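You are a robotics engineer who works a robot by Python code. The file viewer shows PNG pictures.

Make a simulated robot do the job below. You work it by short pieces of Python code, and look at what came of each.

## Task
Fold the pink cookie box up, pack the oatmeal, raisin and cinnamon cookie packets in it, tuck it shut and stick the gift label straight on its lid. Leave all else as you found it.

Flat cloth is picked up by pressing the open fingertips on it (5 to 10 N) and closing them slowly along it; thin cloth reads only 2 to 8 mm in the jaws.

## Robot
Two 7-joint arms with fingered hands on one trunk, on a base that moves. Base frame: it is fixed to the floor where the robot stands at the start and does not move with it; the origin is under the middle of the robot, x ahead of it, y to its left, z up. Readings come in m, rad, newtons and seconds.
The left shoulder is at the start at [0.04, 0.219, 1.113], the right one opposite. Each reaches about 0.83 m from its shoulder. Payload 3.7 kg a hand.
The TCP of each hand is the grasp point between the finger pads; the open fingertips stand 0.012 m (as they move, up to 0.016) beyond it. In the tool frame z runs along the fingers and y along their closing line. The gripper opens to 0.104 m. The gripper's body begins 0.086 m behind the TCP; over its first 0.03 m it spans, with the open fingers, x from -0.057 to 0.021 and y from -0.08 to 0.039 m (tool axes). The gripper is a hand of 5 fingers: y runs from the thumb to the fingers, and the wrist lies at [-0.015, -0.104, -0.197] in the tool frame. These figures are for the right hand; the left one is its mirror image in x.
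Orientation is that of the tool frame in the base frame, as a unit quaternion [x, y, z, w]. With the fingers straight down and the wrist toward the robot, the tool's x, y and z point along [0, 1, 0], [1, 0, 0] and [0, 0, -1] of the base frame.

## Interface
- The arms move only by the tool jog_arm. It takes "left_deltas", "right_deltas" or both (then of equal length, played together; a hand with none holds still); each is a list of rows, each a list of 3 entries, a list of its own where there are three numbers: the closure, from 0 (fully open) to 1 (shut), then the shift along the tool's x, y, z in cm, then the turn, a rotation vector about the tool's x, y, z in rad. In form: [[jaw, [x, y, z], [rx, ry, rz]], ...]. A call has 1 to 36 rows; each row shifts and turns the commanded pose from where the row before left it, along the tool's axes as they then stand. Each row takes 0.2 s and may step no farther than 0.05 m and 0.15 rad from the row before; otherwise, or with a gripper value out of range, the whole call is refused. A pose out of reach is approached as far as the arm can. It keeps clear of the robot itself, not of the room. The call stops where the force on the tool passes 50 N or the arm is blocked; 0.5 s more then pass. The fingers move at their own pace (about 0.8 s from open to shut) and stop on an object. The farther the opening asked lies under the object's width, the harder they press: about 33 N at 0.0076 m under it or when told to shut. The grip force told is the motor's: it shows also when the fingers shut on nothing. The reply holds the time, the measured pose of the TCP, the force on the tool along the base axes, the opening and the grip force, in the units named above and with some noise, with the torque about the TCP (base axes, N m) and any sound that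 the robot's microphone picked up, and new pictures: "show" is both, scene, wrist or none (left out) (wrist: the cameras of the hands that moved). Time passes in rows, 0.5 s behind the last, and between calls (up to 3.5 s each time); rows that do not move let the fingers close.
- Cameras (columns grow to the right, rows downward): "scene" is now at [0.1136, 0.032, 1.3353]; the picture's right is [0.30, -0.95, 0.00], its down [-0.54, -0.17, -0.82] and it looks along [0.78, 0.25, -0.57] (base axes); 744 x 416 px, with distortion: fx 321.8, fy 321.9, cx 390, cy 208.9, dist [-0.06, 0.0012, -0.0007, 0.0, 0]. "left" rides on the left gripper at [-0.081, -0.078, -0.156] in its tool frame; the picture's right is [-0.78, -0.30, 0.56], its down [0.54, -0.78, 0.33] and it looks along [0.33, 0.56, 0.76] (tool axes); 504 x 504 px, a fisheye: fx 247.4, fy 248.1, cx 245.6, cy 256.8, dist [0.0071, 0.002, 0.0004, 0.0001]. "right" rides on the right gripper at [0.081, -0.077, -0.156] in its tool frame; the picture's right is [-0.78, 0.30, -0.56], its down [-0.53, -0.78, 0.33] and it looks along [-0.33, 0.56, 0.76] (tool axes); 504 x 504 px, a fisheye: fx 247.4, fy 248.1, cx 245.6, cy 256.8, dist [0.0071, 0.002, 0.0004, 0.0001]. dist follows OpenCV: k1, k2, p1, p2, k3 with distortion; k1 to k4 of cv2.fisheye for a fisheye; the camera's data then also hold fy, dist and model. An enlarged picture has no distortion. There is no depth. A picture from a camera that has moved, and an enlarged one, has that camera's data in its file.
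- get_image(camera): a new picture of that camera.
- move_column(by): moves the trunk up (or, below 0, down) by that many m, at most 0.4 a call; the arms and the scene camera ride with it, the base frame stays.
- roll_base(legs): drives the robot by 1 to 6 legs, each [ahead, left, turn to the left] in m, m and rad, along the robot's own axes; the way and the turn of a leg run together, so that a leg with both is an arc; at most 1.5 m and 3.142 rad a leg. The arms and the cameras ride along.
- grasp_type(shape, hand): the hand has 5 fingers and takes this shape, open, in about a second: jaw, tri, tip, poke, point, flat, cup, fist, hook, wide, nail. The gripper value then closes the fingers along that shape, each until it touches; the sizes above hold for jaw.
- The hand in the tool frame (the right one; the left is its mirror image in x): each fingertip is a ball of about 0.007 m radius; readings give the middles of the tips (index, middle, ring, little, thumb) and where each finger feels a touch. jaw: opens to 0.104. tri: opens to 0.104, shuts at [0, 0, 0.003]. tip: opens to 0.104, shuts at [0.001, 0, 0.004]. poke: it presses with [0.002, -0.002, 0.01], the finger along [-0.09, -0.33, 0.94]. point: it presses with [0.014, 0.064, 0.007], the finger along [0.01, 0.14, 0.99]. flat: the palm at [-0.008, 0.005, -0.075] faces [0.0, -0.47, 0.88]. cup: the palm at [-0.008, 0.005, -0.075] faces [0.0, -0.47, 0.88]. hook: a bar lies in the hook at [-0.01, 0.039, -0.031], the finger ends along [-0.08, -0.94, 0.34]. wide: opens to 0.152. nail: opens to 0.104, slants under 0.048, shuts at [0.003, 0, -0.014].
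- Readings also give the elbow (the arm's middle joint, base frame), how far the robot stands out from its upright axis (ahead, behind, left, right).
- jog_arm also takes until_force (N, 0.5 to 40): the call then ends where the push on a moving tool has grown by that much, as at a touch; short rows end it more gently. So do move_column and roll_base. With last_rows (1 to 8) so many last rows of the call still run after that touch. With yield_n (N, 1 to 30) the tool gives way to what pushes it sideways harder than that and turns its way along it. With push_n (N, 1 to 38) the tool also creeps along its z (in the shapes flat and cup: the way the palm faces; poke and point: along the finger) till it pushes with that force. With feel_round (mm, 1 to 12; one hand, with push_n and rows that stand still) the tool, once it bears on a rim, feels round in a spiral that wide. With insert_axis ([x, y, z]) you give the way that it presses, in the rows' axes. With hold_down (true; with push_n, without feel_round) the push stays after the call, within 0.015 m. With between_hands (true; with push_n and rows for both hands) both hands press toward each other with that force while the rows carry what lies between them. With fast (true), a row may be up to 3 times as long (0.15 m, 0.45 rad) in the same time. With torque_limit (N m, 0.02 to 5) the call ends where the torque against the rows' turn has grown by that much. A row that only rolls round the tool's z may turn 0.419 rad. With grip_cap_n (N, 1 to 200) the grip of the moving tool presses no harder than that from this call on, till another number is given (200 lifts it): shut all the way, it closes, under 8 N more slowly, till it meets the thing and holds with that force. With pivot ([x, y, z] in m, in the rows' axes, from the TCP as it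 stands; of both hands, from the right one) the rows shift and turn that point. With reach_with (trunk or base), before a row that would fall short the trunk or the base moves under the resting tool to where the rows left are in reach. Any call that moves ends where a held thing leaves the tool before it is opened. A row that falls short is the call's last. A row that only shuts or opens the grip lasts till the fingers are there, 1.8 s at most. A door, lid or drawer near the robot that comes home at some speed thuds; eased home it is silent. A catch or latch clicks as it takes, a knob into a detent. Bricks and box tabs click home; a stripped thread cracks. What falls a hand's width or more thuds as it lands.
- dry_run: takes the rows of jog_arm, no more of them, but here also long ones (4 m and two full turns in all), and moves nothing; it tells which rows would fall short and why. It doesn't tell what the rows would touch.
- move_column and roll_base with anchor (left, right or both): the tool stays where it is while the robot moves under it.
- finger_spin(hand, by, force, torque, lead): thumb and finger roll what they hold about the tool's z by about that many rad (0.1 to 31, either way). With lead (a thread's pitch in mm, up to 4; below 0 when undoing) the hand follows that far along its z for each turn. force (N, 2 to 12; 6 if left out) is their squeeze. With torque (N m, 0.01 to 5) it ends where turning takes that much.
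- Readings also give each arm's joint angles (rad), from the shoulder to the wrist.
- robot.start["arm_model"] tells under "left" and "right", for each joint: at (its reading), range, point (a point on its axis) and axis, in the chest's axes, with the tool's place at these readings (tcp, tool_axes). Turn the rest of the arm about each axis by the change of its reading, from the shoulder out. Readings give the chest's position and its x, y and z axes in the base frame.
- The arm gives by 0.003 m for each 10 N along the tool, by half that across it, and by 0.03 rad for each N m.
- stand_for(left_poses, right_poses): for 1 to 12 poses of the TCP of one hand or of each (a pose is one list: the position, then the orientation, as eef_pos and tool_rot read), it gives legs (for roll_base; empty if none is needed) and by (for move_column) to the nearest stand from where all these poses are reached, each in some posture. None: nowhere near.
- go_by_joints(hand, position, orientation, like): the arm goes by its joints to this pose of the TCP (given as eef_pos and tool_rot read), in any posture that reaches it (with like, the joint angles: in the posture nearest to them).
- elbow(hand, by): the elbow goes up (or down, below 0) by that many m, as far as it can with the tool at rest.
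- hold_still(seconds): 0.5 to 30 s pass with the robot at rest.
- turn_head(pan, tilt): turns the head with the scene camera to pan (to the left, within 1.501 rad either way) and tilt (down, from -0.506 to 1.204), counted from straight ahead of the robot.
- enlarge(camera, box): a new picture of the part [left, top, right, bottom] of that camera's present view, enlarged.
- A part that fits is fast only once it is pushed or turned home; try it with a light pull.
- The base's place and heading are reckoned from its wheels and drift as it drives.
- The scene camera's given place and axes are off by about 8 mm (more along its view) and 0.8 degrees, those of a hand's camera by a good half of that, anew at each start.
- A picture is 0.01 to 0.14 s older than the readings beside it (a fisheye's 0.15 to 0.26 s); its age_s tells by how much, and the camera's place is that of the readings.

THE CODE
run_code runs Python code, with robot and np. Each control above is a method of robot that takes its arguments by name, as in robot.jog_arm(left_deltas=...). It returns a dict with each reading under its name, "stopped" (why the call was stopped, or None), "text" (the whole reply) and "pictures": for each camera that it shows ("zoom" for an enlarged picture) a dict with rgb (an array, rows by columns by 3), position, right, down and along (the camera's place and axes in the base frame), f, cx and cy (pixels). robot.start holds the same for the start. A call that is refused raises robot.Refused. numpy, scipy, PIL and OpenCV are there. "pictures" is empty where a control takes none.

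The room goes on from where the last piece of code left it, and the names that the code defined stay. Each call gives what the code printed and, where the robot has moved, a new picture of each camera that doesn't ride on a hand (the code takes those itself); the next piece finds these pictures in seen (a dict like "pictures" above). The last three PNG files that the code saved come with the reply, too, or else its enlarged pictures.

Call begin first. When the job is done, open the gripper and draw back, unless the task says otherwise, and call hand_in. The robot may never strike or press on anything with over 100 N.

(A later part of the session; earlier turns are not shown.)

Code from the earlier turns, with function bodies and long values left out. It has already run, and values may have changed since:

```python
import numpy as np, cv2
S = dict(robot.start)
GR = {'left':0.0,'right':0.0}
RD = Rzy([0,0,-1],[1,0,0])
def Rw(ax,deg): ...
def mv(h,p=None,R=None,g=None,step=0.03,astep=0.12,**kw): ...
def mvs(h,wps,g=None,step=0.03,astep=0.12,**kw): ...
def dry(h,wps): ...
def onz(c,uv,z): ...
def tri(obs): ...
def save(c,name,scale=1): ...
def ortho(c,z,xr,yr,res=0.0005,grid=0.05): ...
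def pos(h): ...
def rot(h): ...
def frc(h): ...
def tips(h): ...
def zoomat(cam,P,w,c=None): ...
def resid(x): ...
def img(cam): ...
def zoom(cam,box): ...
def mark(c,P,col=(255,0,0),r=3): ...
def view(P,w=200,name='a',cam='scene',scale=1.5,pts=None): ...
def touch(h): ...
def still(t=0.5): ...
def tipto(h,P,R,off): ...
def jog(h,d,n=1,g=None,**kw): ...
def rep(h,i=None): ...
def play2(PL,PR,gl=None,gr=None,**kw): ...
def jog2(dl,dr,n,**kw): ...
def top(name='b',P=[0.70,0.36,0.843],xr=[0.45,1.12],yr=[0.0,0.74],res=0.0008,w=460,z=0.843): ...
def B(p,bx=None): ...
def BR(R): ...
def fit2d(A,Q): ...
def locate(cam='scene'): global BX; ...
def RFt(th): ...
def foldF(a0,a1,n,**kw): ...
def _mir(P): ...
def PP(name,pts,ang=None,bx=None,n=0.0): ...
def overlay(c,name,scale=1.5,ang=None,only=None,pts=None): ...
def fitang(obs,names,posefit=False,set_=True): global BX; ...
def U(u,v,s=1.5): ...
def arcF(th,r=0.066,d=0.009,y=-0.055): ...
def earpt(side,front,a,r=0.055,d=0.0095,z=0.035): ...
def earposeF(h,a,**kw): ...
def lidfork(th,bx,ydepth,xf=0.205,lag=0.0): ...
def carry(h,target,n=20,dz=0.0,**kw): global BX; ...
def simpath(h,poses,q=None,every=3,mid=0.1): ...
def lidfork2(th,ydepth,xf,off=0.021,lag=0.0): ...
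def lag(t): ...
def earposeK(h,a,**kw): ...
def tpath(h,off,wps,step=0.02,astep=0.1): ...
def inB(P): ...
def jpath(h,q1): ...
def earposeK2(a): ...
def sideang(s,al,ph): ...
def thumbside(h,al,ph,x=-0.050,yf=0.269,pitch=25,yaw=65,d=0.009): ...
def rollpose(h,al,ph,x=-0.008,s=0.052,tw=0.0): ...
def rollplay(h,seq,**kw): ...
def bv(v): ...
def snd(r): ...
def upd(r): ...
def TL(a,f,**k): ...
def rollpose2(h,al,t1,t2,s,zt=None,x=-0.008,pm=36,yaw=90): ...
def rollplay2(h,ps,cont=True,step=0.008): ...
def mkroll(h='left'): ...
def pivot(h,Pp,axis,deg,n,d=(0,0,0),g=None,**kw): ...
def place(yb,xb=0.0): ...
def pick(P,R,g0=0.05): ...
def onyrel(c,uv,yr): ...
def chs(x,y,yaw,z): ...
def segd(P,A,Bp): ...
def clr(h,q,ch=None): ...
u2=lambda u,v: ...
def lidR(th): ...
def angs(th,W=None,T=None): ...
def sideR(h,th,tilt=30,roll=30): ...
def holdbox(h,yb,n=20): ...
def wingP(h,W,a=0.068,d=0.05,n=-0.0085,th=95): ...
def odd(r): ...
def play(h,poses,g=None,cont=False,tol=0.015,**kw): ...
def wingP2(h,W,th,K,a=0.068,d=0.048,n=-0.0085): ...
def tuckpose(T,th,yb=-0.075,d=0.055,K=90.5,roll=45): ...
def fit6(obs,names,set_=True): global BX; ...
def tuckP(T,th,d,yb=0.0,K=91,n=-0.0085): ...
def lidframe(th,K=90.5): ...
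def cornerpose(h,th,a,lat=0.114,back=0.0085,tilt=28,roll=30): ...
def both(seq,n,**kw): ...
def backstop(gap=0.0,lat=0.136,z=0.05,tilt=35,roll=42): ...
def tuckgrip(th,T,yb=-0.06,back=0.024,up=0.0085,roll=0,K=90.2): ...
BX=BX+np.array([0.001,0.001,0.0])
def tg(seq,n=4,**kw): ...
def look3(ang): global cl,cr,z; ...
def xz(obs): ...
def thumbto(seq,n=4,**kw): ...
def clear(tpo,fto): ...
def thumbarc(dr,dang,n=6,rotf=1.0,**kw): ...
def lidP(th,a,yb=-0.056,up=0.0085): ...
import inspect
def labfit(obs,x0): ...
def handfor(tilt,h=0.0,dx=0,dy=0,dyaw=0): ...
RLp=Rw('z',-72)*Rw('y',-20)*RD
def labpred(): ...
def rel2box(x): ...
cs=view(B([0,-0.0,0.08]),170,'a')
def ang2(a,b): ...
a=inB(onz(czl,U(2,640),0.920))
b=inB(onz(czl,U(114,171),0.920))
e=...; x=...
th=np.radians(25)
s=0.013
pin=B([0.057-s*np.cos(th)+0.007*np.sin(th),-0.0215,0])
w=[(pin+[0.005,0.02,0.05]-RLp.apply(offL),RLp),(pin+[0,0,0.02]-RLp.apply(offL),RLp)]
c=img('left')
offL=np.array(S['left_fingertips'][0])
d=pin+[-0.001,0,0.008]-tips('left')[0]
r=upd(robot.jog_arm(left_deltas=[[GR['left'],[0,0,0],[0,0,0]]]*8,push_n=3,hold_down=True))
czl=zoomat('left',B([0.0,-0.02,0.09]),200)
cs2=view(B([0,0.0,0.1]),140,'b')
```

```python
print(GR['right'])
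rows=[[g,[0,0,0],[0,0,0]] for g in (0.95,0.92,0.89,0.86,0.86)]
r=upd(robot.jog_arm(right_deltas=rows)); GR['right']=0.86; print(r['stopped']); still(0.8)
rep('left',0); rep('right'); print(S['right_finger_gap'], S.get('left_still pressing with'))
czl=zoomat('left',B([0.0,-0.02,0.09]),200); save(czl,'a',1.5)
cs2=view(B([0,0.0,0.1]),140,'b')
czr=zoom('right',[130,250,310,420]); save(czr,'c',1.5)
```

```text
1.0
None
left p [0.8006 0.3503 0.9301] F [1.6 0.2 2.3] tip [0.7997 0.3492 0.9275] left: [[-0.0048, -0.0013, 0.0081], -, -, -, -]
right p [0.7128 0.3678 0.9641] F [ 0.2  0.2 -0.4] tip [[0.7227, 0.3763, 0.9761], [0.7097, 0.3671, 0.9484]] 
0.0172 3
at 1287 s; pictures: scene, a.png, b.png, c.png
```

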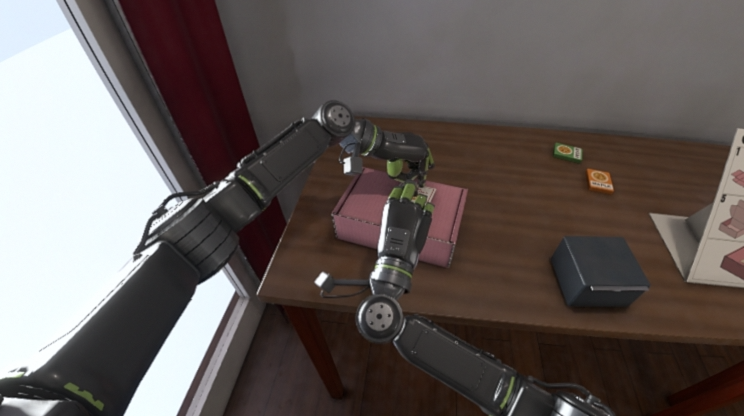

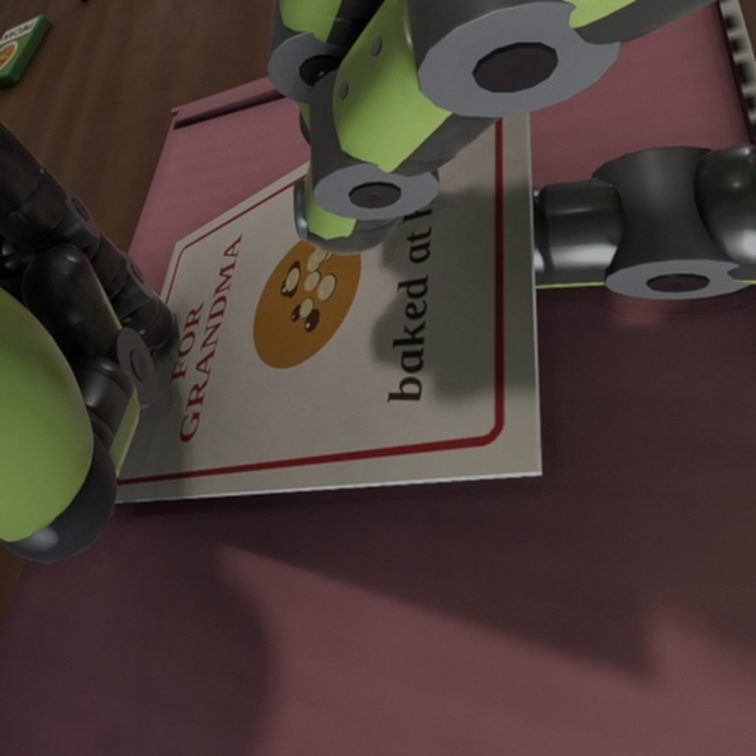

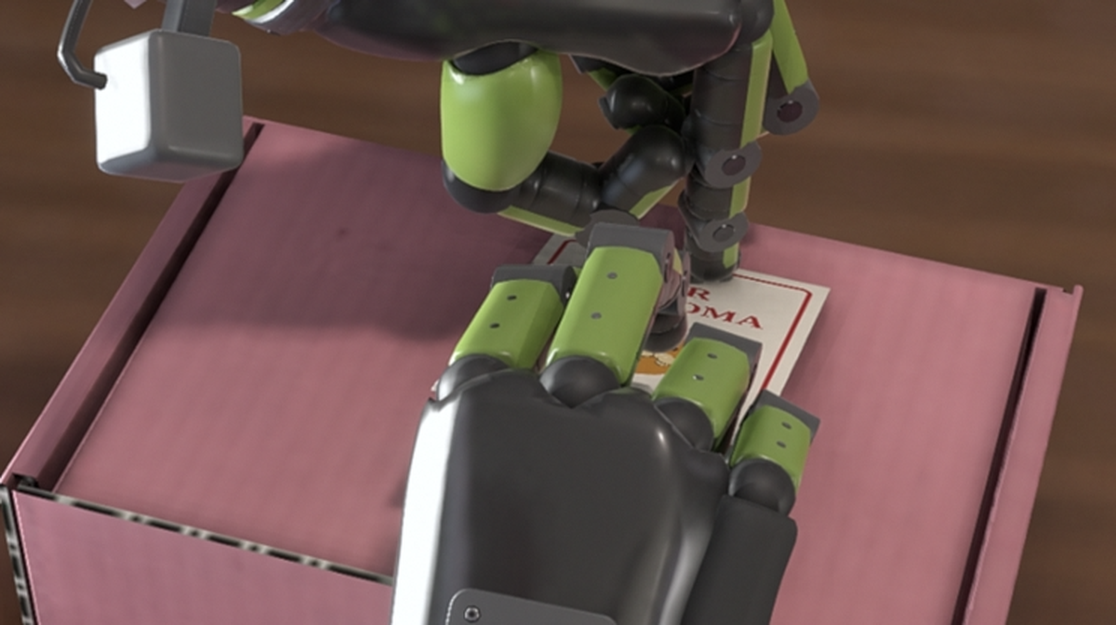

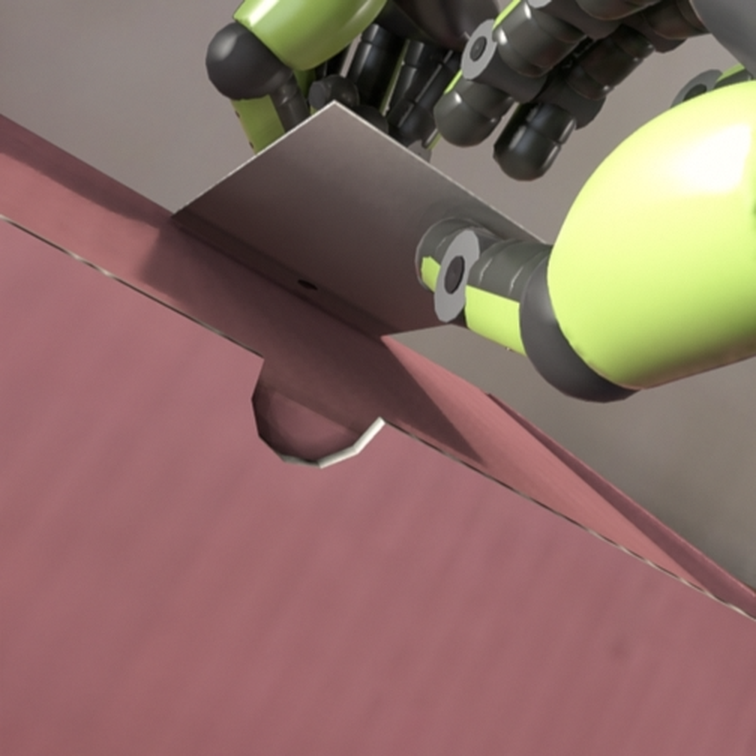

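```python
r=jog('right',bv([-0.006,0,0])+[0,0,-0.008],5); still(0.5); rep('right'); rep('left',0)
czr=zoom('right',[130,250,310,420]); save(czr,'c',1.5)
r=jog('right',bv([-0.032,0,0]),16); still(0.8); rep('right'); rep('left',0)
czl=zoomat('left',B([0.0,-0.02,0.08]),220); save(czl,'a',1.5)
cs2=view(B([0,0.0,0.1]),140,'b')
```

```text
right p [0.7058 0.3683 0.9561] F [-0.1  0.   0.3] tip [[0.7156, 0.3767, 0.9681], [0.7026, 0.3677, 0.9404]] 
left p [0.8022 0.3497 0.9306] F [ 0.3 -0.8  2. ] tip [0.8011 0.3479 0.9276] left: [[-0.0044, 0.0029, 0.0108], -, -, -, -]
right p [0.6743 0.372  0.9548] F [-0.1  0.1  0.6] tip [[0.6841, 0.3805, 0.9668], [0.6717, 0.3718, 0.94]] 
left p [0.8013 0.352  0.9287] F [ 0.4 -0.8  3.5] tip [0.7969 0.3557 0.9254] left: [[-0.0072, -0.0029, 0.0089], -, -, -, -]
at 1294 s; pictures: scene, c.png, a.png, b.png
```

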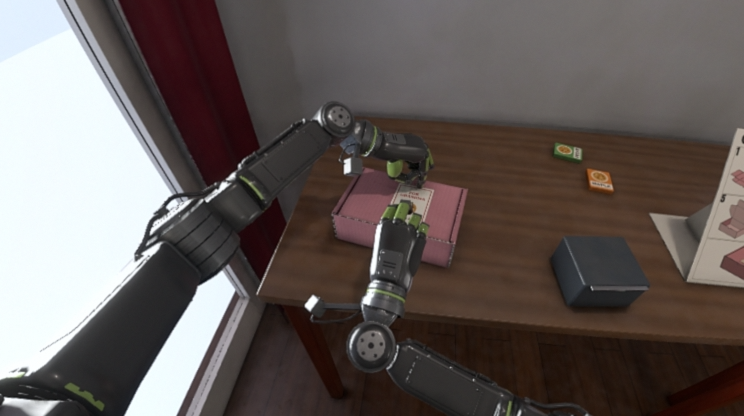

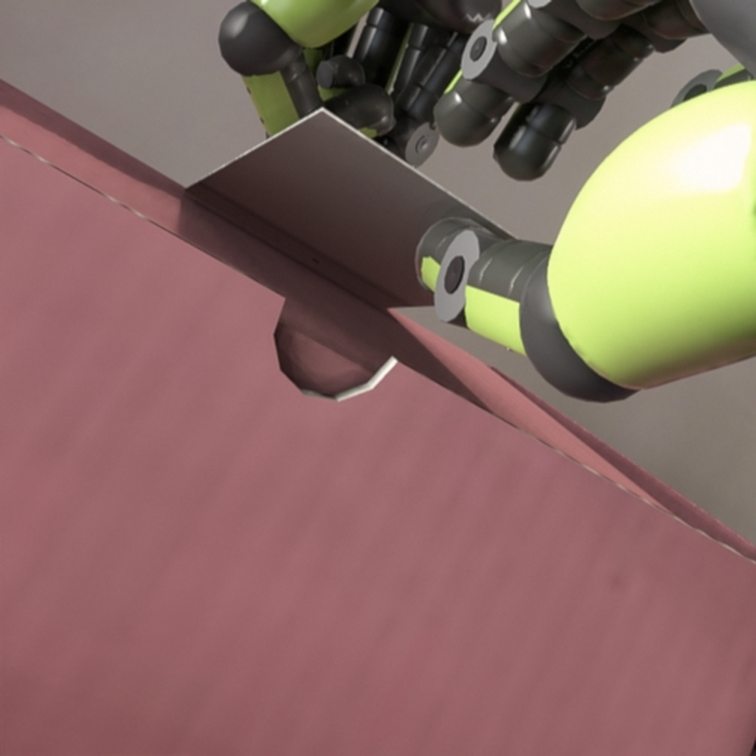

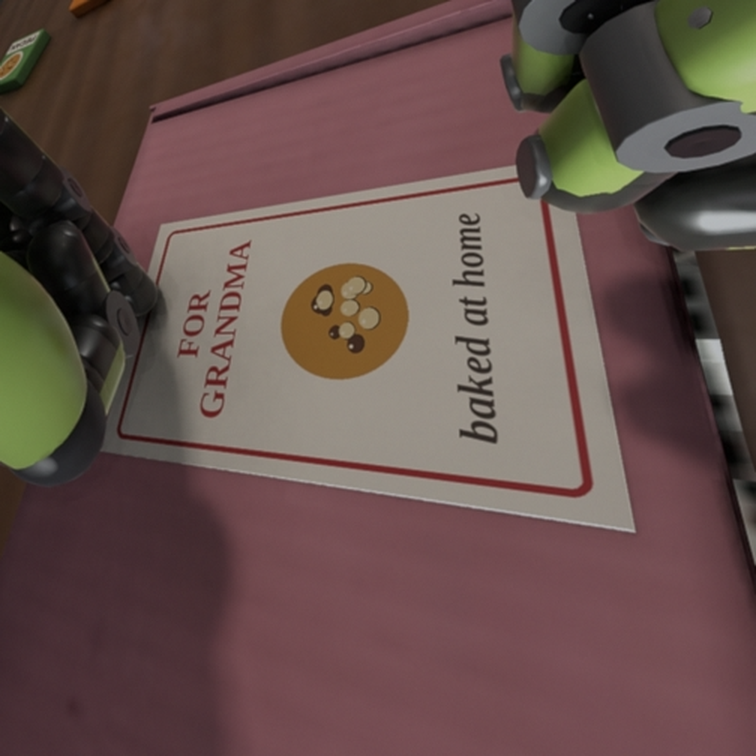

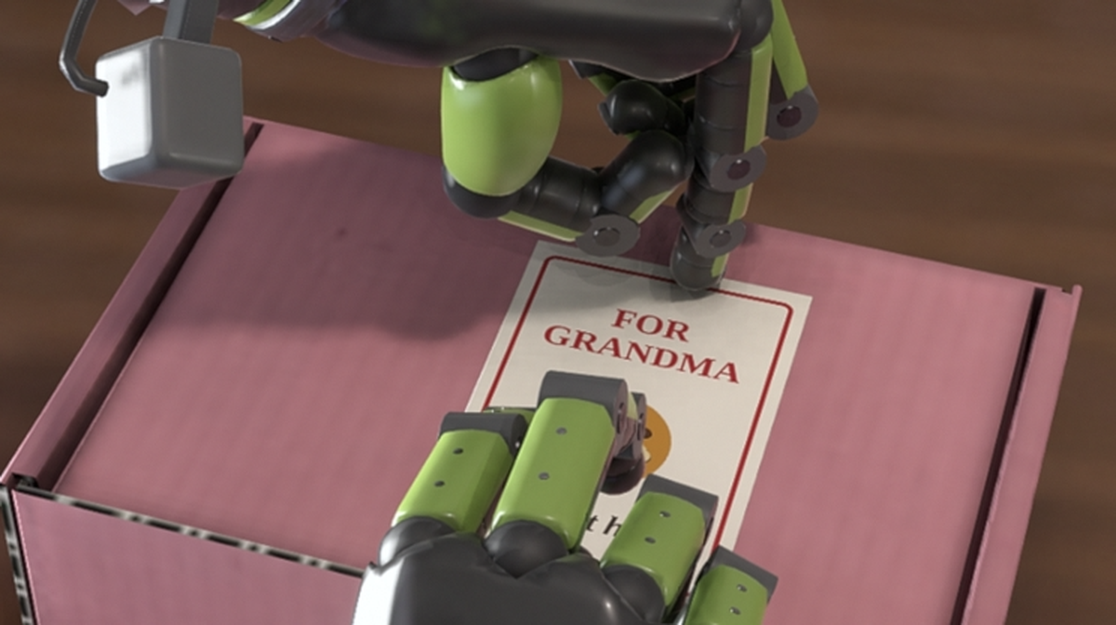

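```python
r=jog('left',[0,0,0.02],5); r=jog('left',[-0.0,0.07,0.07],5); rep('left',0)
R0=rot('right')
w=[(pos('right')+bv([-0.03,0,0])+[0,0,0.03],R0),(np.array([0.60,0.16,1.02]),Rw('z',0)*Rw('y',-70)*RD)]
print(dry('right',w)); mvs('right',w,step=0.02); still(0.5); rep('right')
cs=view(B([0,0.0,0.07]),170,'a')
czl=zoomat('left',B([0.0,0.0,0.08]),260); save(czl,'b',1.5)
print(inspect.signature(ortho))
```

```text
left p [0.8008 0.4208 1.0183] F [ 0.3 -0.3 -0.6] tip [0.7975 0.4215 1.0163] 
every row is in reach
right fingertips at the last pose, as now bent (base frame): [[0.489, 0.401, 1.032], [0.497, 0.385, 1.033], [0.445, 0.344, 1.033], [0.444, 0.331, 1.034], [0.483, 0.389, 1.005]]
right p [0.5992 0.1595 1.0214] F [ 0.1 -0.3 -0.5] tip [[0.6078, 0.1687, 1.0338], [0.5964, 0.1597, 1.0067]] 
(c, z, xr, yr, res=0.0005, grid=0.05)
at 1301 s; pictures: scene, a.png, b.png
```

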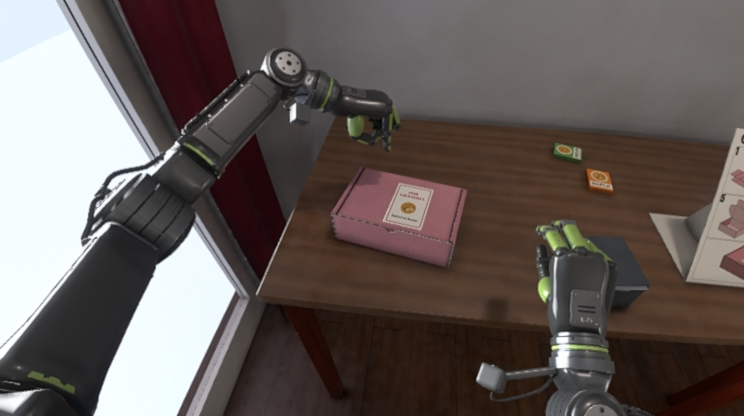

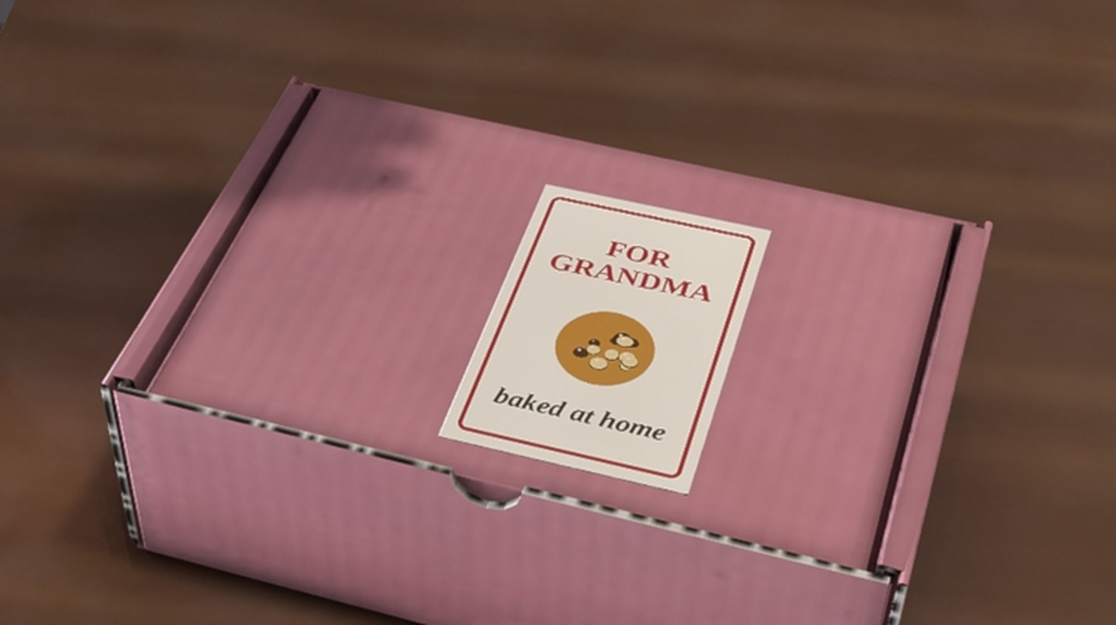

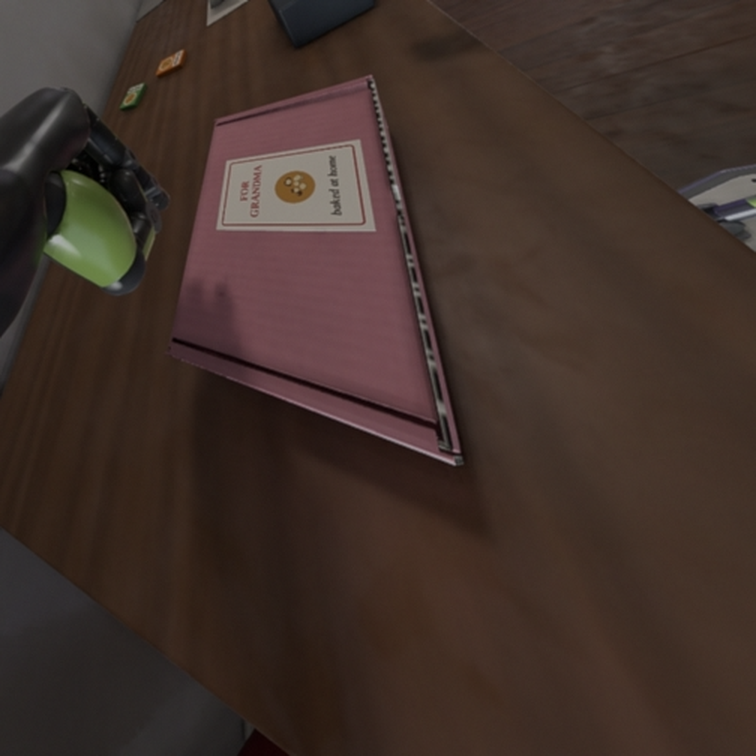

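```python
def meas(c,lab,lid,z=0.919):
    Q={k:inB(onz(c,U(*v),z)) for k,v in lab.items()}
    ax=Q['fl']-Q['nl']+Q['fr']-Q['nr']; ay=Q['fl']-Q['fr']+Q['nl']-Q['nr']
    print('label centre',np.mean(list(Q.values()),0).round(4),'yaw',np.degrees(np.arctan2(ax[1],ax[0])).round(2),np.degrees(np.arctan2(-ay[0],ay[1])).round(2),'size',np.linalg.norm(ax)/2,np.linalg.norm(ay)/2)
    Q={k:inB(onz(c,U(*v),z)) for k,v in lid.items()}
    ax=Q['fl']-Q['nl']+Q['fr']-Q['nr']; ay=Q['fl']-Q['fr']+Q['nl']-Q['nr']
    print('box centre',np.mean(list(Q.values()),0).round(4),'yaw',np.degrees(np.arctan2(ax[1],ax[0])).round(2),np.degrees(np.arctan2(-ay[0],ay[1])).round(2),'size',np.linalg.norm(ax)/2,np.linalg.norm(ay)/2)
meas(cs,{'fl':(546,184),'fr':(771,231),'nl':(438,436),'nr':(688,493)},{'fl':(294,78),'fr':(991,223),'nl':(101,384),'nr':(907,585)})
meas(czl,{'fl':(225,160),'fr':(225,160),'nl':(376,231),'nr':(360,139)}|{'fl':(216,230)},{'fl':(167,353),'fr':(215,119),'nl':(462,463),'nr':(371,76)})
o=ortho(cs,0.919,(0.66,0.86),(0.24,0.53),res=0.0003,grid=0.05)
print(type(o))
try:
    o.save('o.png')
except Exception as e:
    from PIL import Image; Image.fromarray(o).save('o.png')
```

```text
label centre [-0.0056 -0.0173  0.076 ] yaw 1.08 0.91 size 0.11714825060175545 0.07590909010022605
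box centre [0.0012 0.0004 0.076 ] yaw -0.03 0.1 size 0.15597691289595392 0.24457880855202477
label centre [-0.004  -0.0183  0.076 ] yaw -0.51 1.47 size 0.1161173927947673 0.0768913902304329
box centre [ 0.0006 -0.0016  0.076 ] yaw -0.2 0.52 size 0.15607574283822673 0.24411625241844528
<class 'numpy.ndarray'>
at 1301 s; pictures: o.png
```

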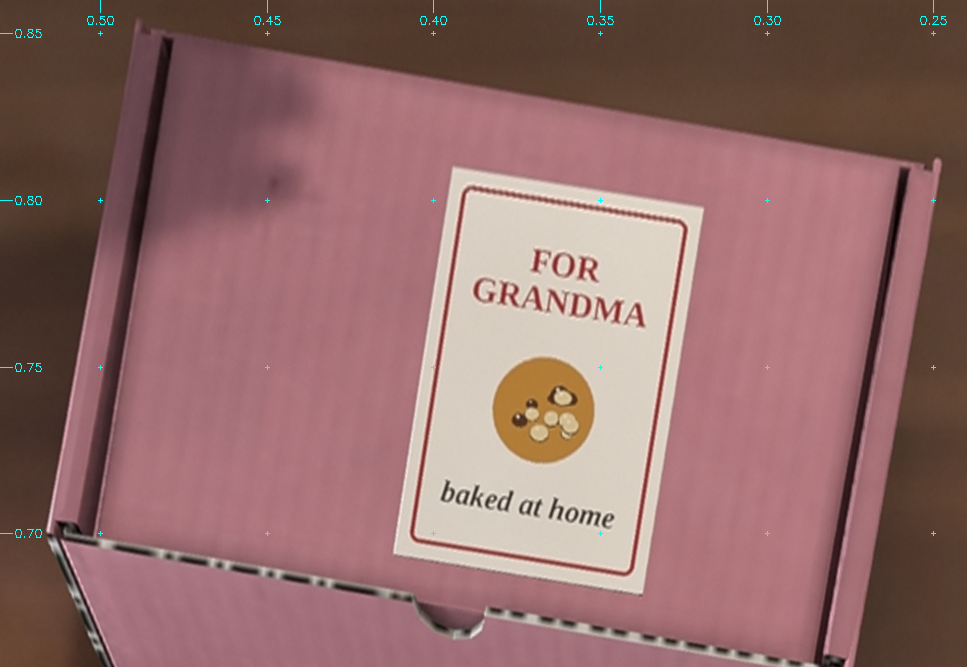

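```python
LCEN=np.array([-0.005,-0.0178])
def pressat(bx,by,F=6,log=True):
    P=B([bx,by,0]); P[2]=0.918+0.007
    offL=np.array([-0.0024,-0.0006,0.0031])
    mv('left',P+[0,0,0.022]-RLp.apply(offL),RLp,step=0.02); 
    d=P+[0,0,0.007]-tips('left')[0]; jog('left',d,2)
    z0=tips('left')[0][2]
    r=jog('left',[0,0,-0.018],12,until_force=F); t=r['text']
    still(1.2); T=tips('left')[0]
    print((bx,by),'tip',inB(T).round(4),'z',T[2].round(4),'F',S['left_mean force'],touch('left')[:40])
    jog('left',[0,0,0.022],3)
pressat(LCEN[0],LCEN[1],6)
cs=view(B([0,0.0,0.07]),170,'a')
```

```text
stopped: stopped in row 11 (left hand): the force on the tool changed by as much as was asked; the 
(np.float64(-0.005), np.float64(-0.0178)) tip [ 0.0005 -0.0237  0.0825] z 0.9255 F [0.25, -0.05, 2.25] left_touch: [[-0.0039, 0.0042, 0.0115],
at 1309 s; pictures: scene, a.png
```

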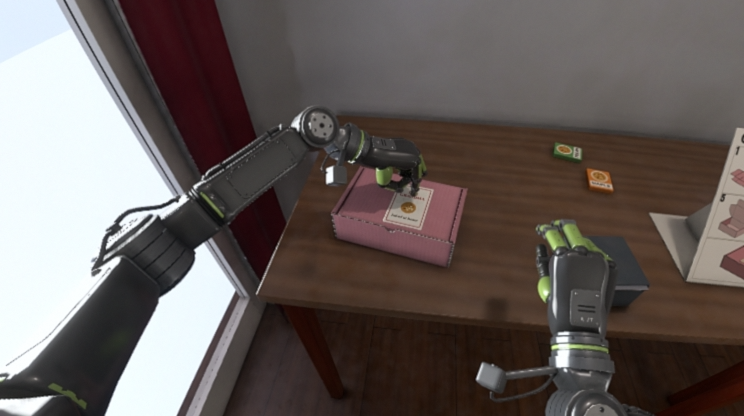

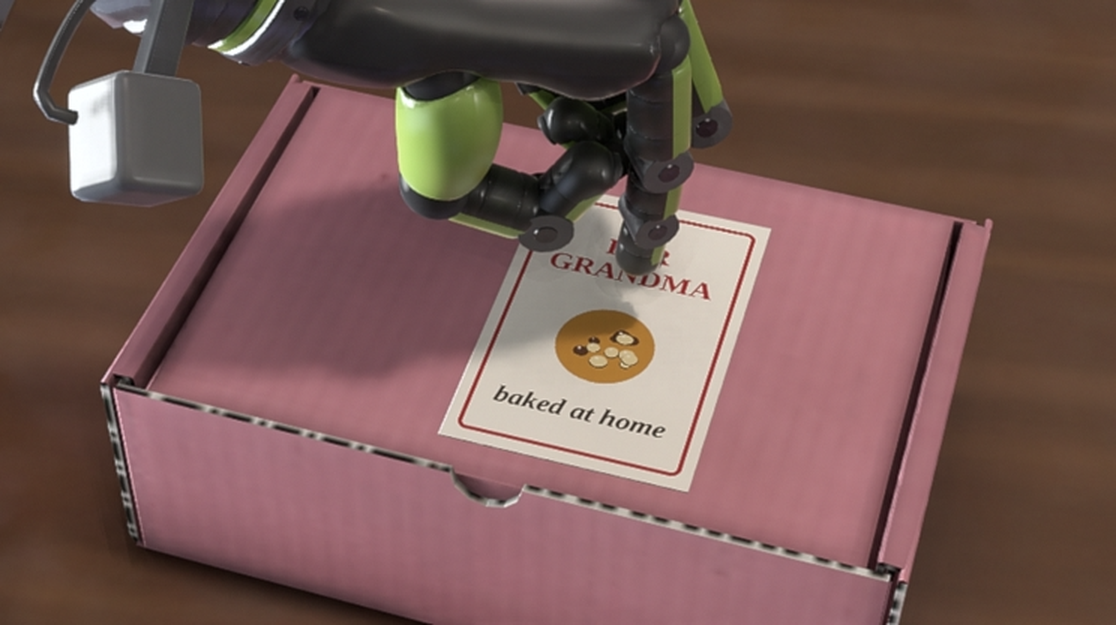

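```python
RLp=Rw('z',-65)*Rw('y',-16)*RD
def pressat(bx,by,F=6,n=9):
    P=B([bx,by,0]); P[2]=0.9185+0.007+0.02*bx
    offL=np.array([-0.0024,-0.0006,0.0031])
    mv('left',P+[0,0,0.02]-RLp.apply(offL),RLp,step=0.02); 
    d=P+[0,0,0.003]-tips('left')[0]; jog('left',d,3)
    r=upd(robot.jog_arm(left_deltas=[[GR['left'],[0,0,0],[0,0,0]]]*n,push_n=F)); T=tips('left')[0]
    print(np.round([bx,by],3),'tip',inB(T).round(4),'z',T[2].round(4),'Fmean',S['left_mean force'],'F',frc('left').round(1),r['stopped'])
    jog('left',[0,0,0.022],3)
pressat(LCEN[0],LCEN[1],8,12)
cs=view(B([0,0.0,0.07]),170,'a')
```

```text
[-0.005 -0.018] tip [-0.0068 -0.0161  0.0822] z 0.9252 Fmean [-0.76, -0.21, 6.51] F [ 1.2 -2.   6.4] None
at 1315 s; pictures: scene, a.png
```

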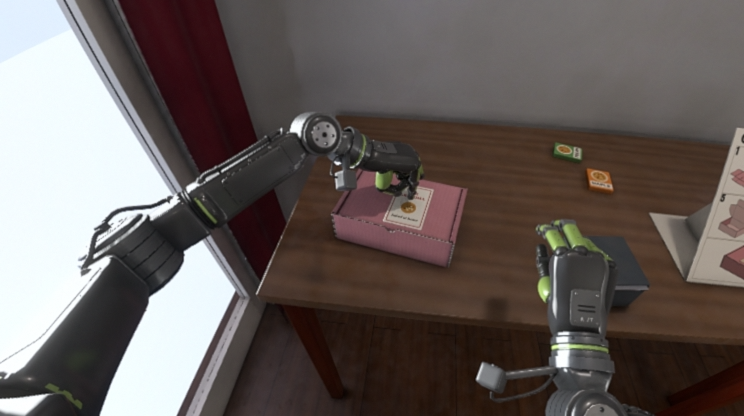

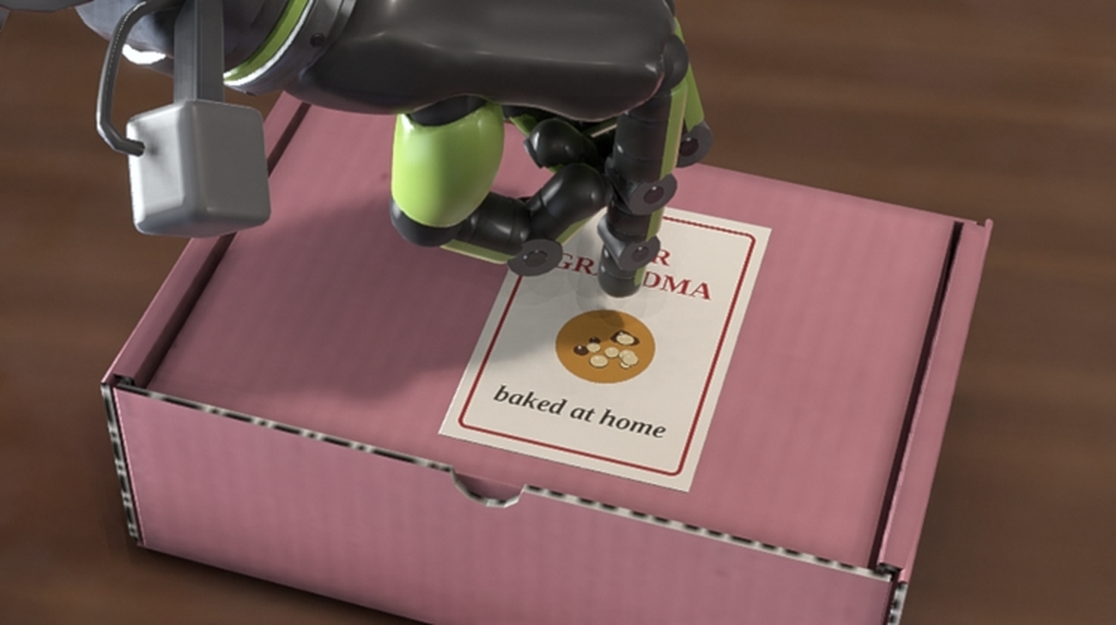

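```python
for dx,dy in [(0.042,0.024),(0.042,0),(0.042,-0.024),(0.0,-0.025),(-0.042,-0.024),(-0.042,0),(-0.042,0.024),(0.0,0.025)]:
    pressat(LCEN[0]+dx,LCEN[1]+dy,7,8)
r=jog('left',[0,0.07,0.07],5)
cs=view(B([0,0.0,0.07]),170,'a')
czl=zoomat('left',B([0.0,0.0,0.08]),200); save(czl,'b',1.5)
```

```text
[0.037 0.006] tip [0.038  0.0059 0.0842] z 0.9272 Fmean [-0.88, -0.75, 5.07] F [-2.3 -0.1  7.7] None
[ 0.037 -0.018] tip [ 0.036  -0.015   0.0829] z 0.9259 Fmean [-0.4, -0.22, 5.36] F [ 0.3 -0.6  6.6] None
[ 0.037 -0.042] tip [ 0.0368 -0.0417  0.0824] z 0.9254 Fmean [-0.03, 0.06, 5.44] F [-2.1  1.2  6.6] None
[-0.005 -0.043] tip [-0.0051 -0.043   0.0783] z 0.9213 Fmean [0.14, -0.23, 4.44] F [1.1 0.2 6.4] None
[-0.047 -0.042] tip [-0.0456 -0.0398  0.0781] z 0.9211 Fmean [-0.77, -0.58, 5.13] F [-1.4 -1.5  6. ] None
[-0.047 -0.018] tip [-0.0472 -0.0171  0.0795] z 0.9225 Fmean [-0.73, -0.38, 5.07] F [-1.6 -0.4  6.6] None
[-0.047  0.006] tip [-0.0476  0.0051  0.0808] z 0.9238 Fmean [-0.63, -0.12, 5.49] F [-1.9  1.2  7.6] None
[-0.005  0.007] tip [-0.0049  0.0092  0.081 ] z 0.924 Fmean [-1.08, -0.45, 5.15] F [-3.   0.1  6.6] None
at 1356 s; pictures: scene, a.png, b.png
```

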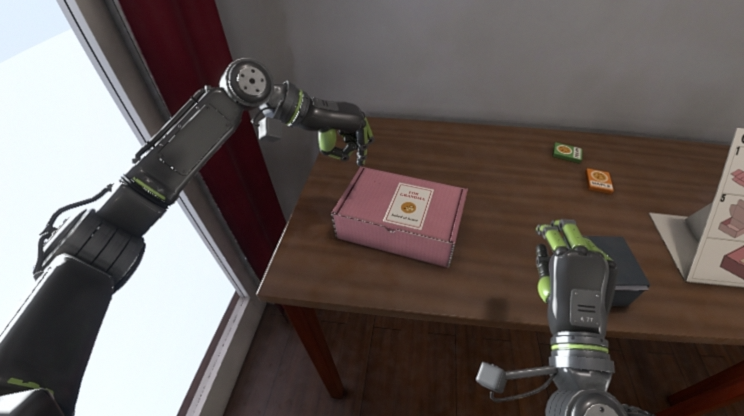

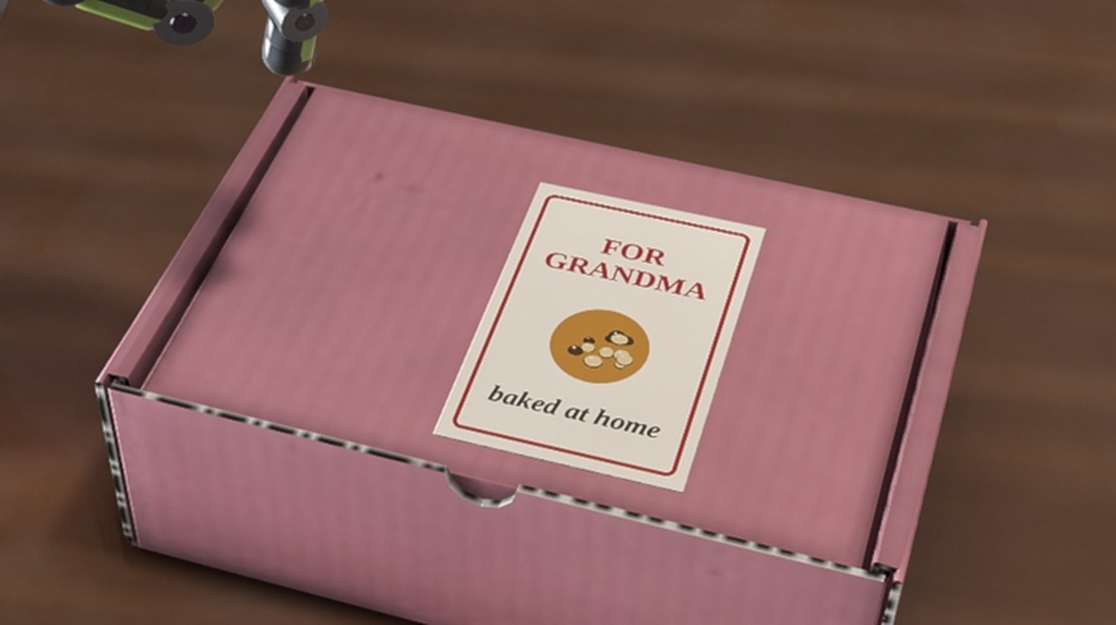

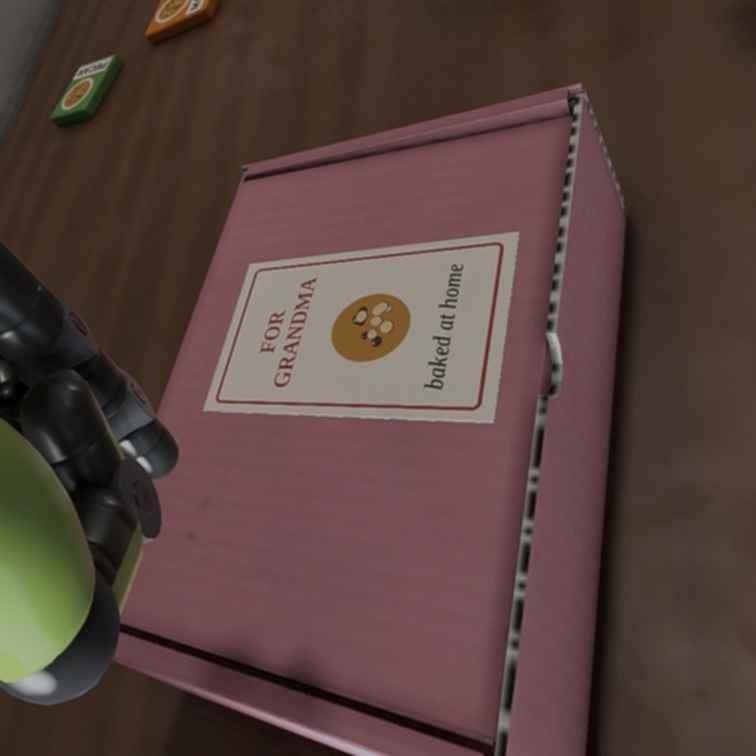

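```python
P=B([-0.012,-0.012,0]); P[2]=0.9255; offL=np.array([-0.0024,-0.0006,0.0031])
mv('left',P+[0,0,0.02]-RLp.apply(offL),RLp,step=0.02); jog('left',P+[0,0,0.002]-tips('left')[0],3)
r=upd(robot.jog_arm(left_deltas=[[GR['left'],[0,0,0],[0,0,0]]]*8,push_n=2.5)); print(inB(tips('left')[0]).round(4),S['left_mean force'],touch('left'))
c0=view(B([0,0.0,0.07]),170,'a')
for k in range(3):
    r=jog('left',bv([0.0045,-0.003,0]),5,push_n=2.5); print(inB(tips('left')[0]).round(4),inB(pos('left')).round(4),frc('left').round(1),touch('left'))
jog('left',[0,0,0.022],3); jog('left',[0,0.07,0.07],5)
cs=view(B([0,0.0,0.07]),170,'b')
```

```text
[-0.0128 -0.0132  0.0801] [-0.39, -0.27, 1.39] left_touch: [[-0.0053, 0.0018, 0.0102], -, -, -, -]
[-0.0085 -0.0157  0.081 ] [-0.0071 -0.0145  0.0841] [-1.2 -0.1  3.5] left_touch: [[-0.005, 0.002, 0.0095], -, -, -, -]
[-0.0039 -0.0204  0.0824] [-0.0029 -0.0177  0.0849] [-1.3  0.8  2.7] left_touch: [[-0.0043, 0.004, 0.0113], -, -, -, -]
[ 0.0037 -0.0265  0.0831] [ 0.0027 -0.0227  0.085 ] [ 0.7 -0.4  3.1] left_touch: [[-0.0051, 0.0052, 0.0122], -, -, -, -]
at 1368 s; pictures: scene, a.png, b.png
```

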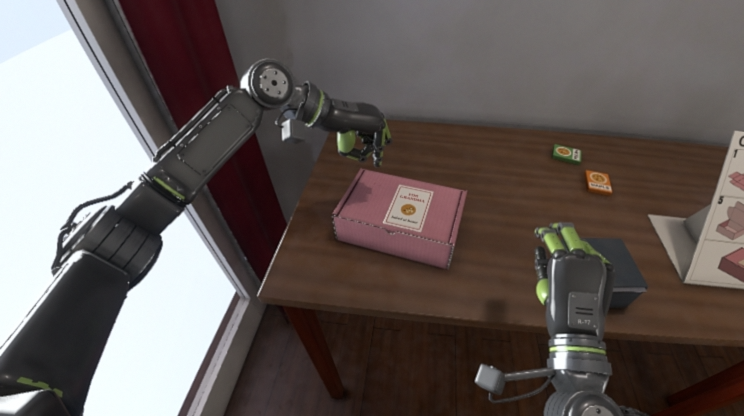

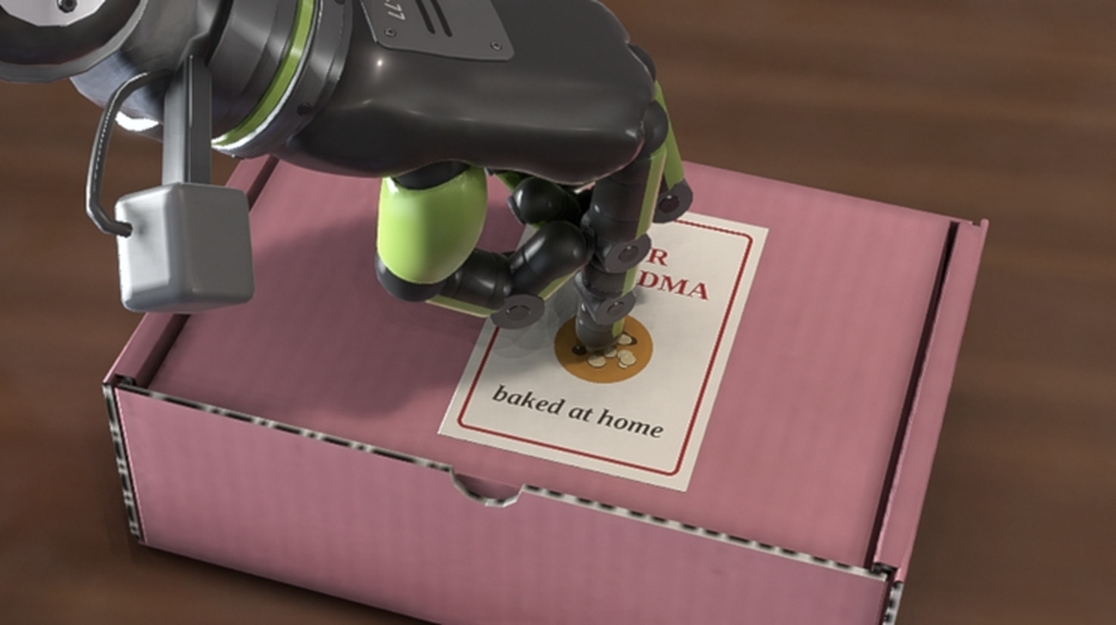

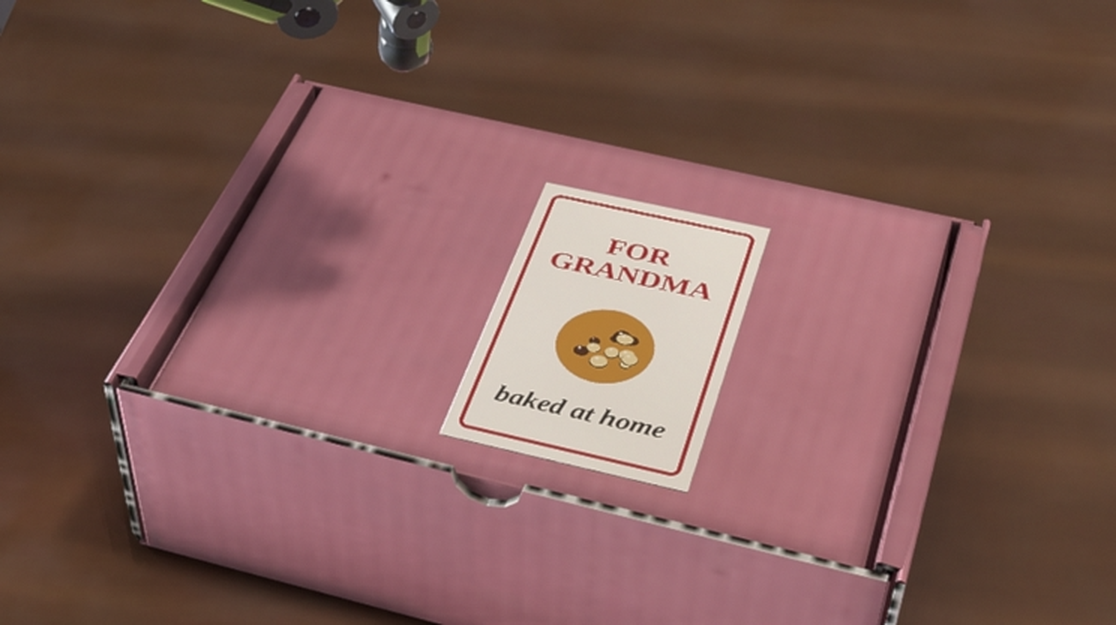

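```python
P=B([-0.005,0.033,0]); P[2]=0.9245
mv('left',P+[0,0,0.02]-RLp.apply(offL),RLp,step=0.02); jog('left',P+[0,0,0.002]-tips('left')[0],3)
r=upd(robot.jog_arm(left_deltas=[[GR['left'],[0,0,0],[0,0,0]]]*8,push_n=2)); print(inB(tips('left')[0]).round(4),S['left_mean force'],touch('left'))
for k in range(4):
    r=jog('left',bv([0,-0.004,0]),4,push_n=2); T=inB(tips('left')[0]); print(T.round(4),inB(pos('left')).round(4),frc('left').round(1),touch('left'))
    if T[1]<0.018: break
c0=view(B([0,0.0,0.07]),170,'a')
jog('left',[0,0,0.022],3); jog('left',[0,0.07,0.07],5)
cs=view(B([0,0.0,0.07]),170,'b')
```

```text
[-0.0033  0.0311  0.0814] [-0.26, -0.06, 1.6] left_touch: [[-0.0049, 0.0019, 0.0108], -, -, -, -]
[-0.0036  0.0286  0.0809] [-0.0029  0.0307  0.0842] [0.7 1.2 1.6] left_touch: [[-0.0058, 0.0024, 0.0118], -, -, -, -]
[-0.0021  0.0253  0.0805] [-0.0014  0.0274  0.0838] [-0.3  1.6  2.9] left_touch: [[-0.0045, 0.0025, 0.011], -, -, -, -]
[-0.0035  0.0194  0.0816] [-0.0031  0.0221  0.0841] [0.3 1.9 2.1] left_touch: [[-0.0049, 0.0044, 0.0114], -, -, -, -]
[-0.0023  0.015   0.0831] [-0.0019  0.0177  0.0856] [1.4 2.6 2.3] left_touch: [[-0.005, 0.0027, 0.0115], -, -, -, -]
at 1381 s; pictures: scene, a.png, b.png
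```

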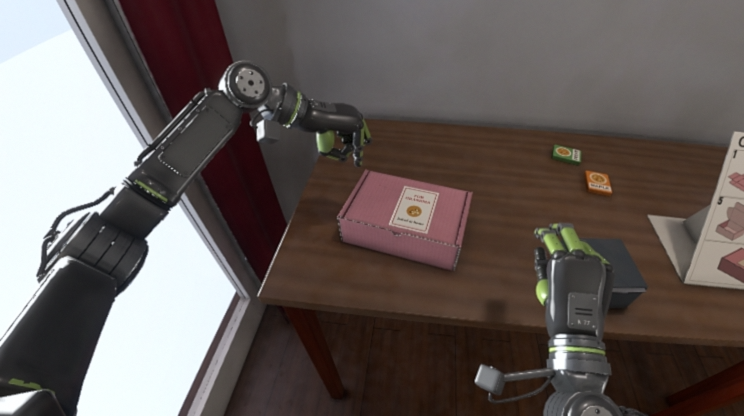

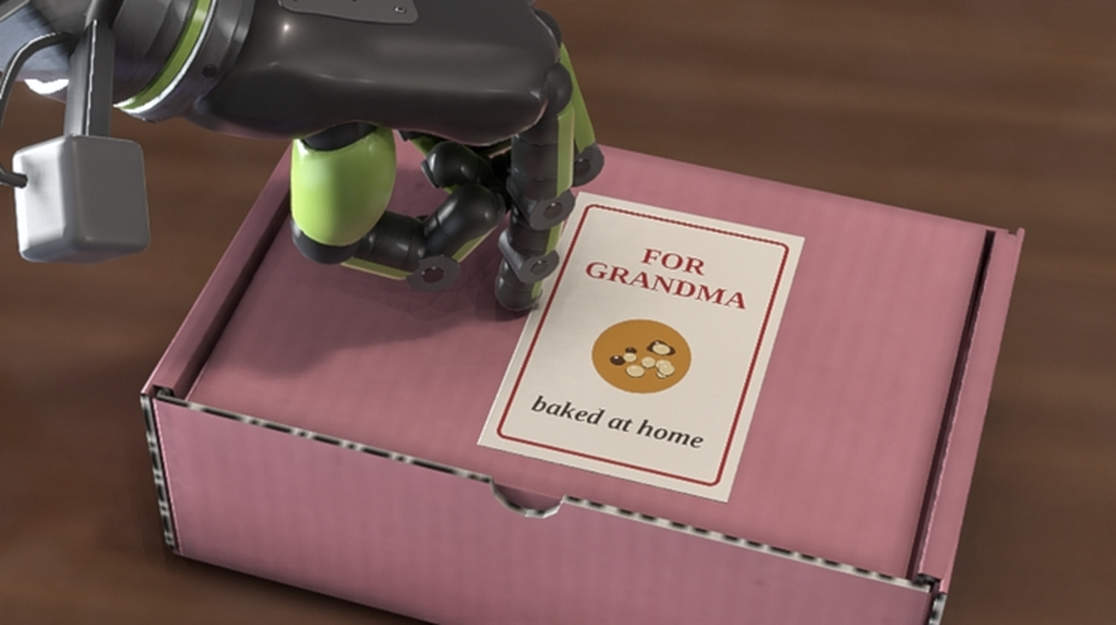

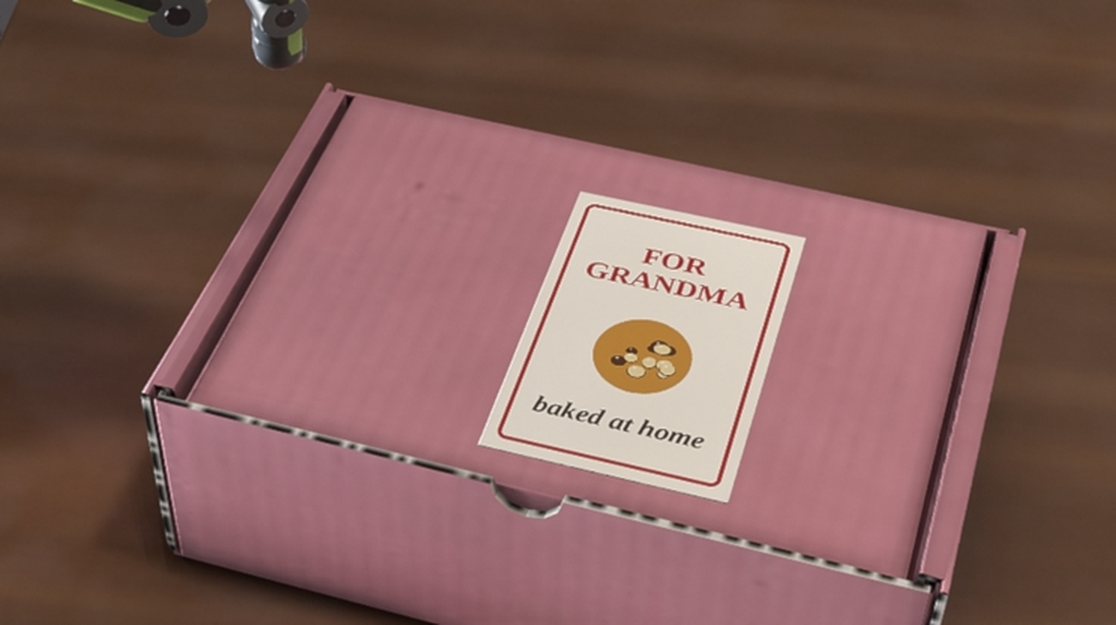

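```python
def refit(c,p4,z=0.920):
    Q=np.array([onz(c,U(*uv),z) for uv in p4]); cen=Q.mean(0); ax=(Q[0]-Q[1]+Q[2]-Q[3]); ay=(Q[0]-Q[2]+Q[1]-Q[3])
    BX[:]=[cen[0],cen[1],(np.arctan2(ax[1],ax[0])+1.5*np.arctan2(-ay[0],ay[1]))/2.5]; print(BX[:2],np.degrees(BX[2]))
refit(cs,[(330,84),(142,394),(1024,230),(946,593)])
meas(cs,{'fl':(581,191),'fr':(806,238),'nl':(477,445),'nr':(728,502)},{'fl':(330,84),'fr':(1024,230),'nl':(142,394),'nr':(946,593)})
Rs=BR(Rw('z',35)*Rw('y',-52)*RD)
ps=B([-0.006,-0.150,0]); ps[2]=0.900
w=[(ps+[-0.03,-0.01,0.10],Rs),(ps+[0,0,0.04],Rs),(ps,Rs)]
print(dry('right',w)); simpath('right',w,every=1)
print('cam',ps+Rs.apply([0.081,-0.077,-0.156]),'wrist',ps+Rs.apply([-0.015,-0.104,-0.197]))
```

```text
[0.7534 0.3699] -9.915548405738623
label centre [-0.0059 -0.0173  0.076 ] yaw 0.98 0.97 size 0.11744767450898749 0.07605583529704991
box centre [0.001  0.0002 0.076 ] yaw -0.15 0.1 size 0.15640969605936714 0.24372349671175816
every row is in reach
right fingertips at the last pose, as now bent (base frame): [[0.571, 0.511, 0.909], [0.585, 0.499, 0.91], [0.557, 0.443, 0.929], [0.562, 0.431, 0.932], [0.565, 0.491, 0.887]]
0 [ 0.72  1.02 -1.12  2.18  2.65  0.66 -1.57] e 0.000 elb [ 0.35 -0.15  1.05] wr [0.5  0.11 1.04]
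1 [ 0.68  0.9  -1.17  1.96  2.4   0.58 -1.4 ] e 0.000 elb [ 0.36 -0.12  1.02] wr [0.53 0.12 0.98]
2 [ 0.59  0.85 -1.15  1.86  2.21  0.55 -1.27] e 0.000 elb [ 0.36 -0.11  1.  ] wr [0.53 0.12 0.94]
cam [0.5331 0.2243 0.9354] wrist [0.5295 0.1166 0.9393]
at 1381 s; pictures: scene
```

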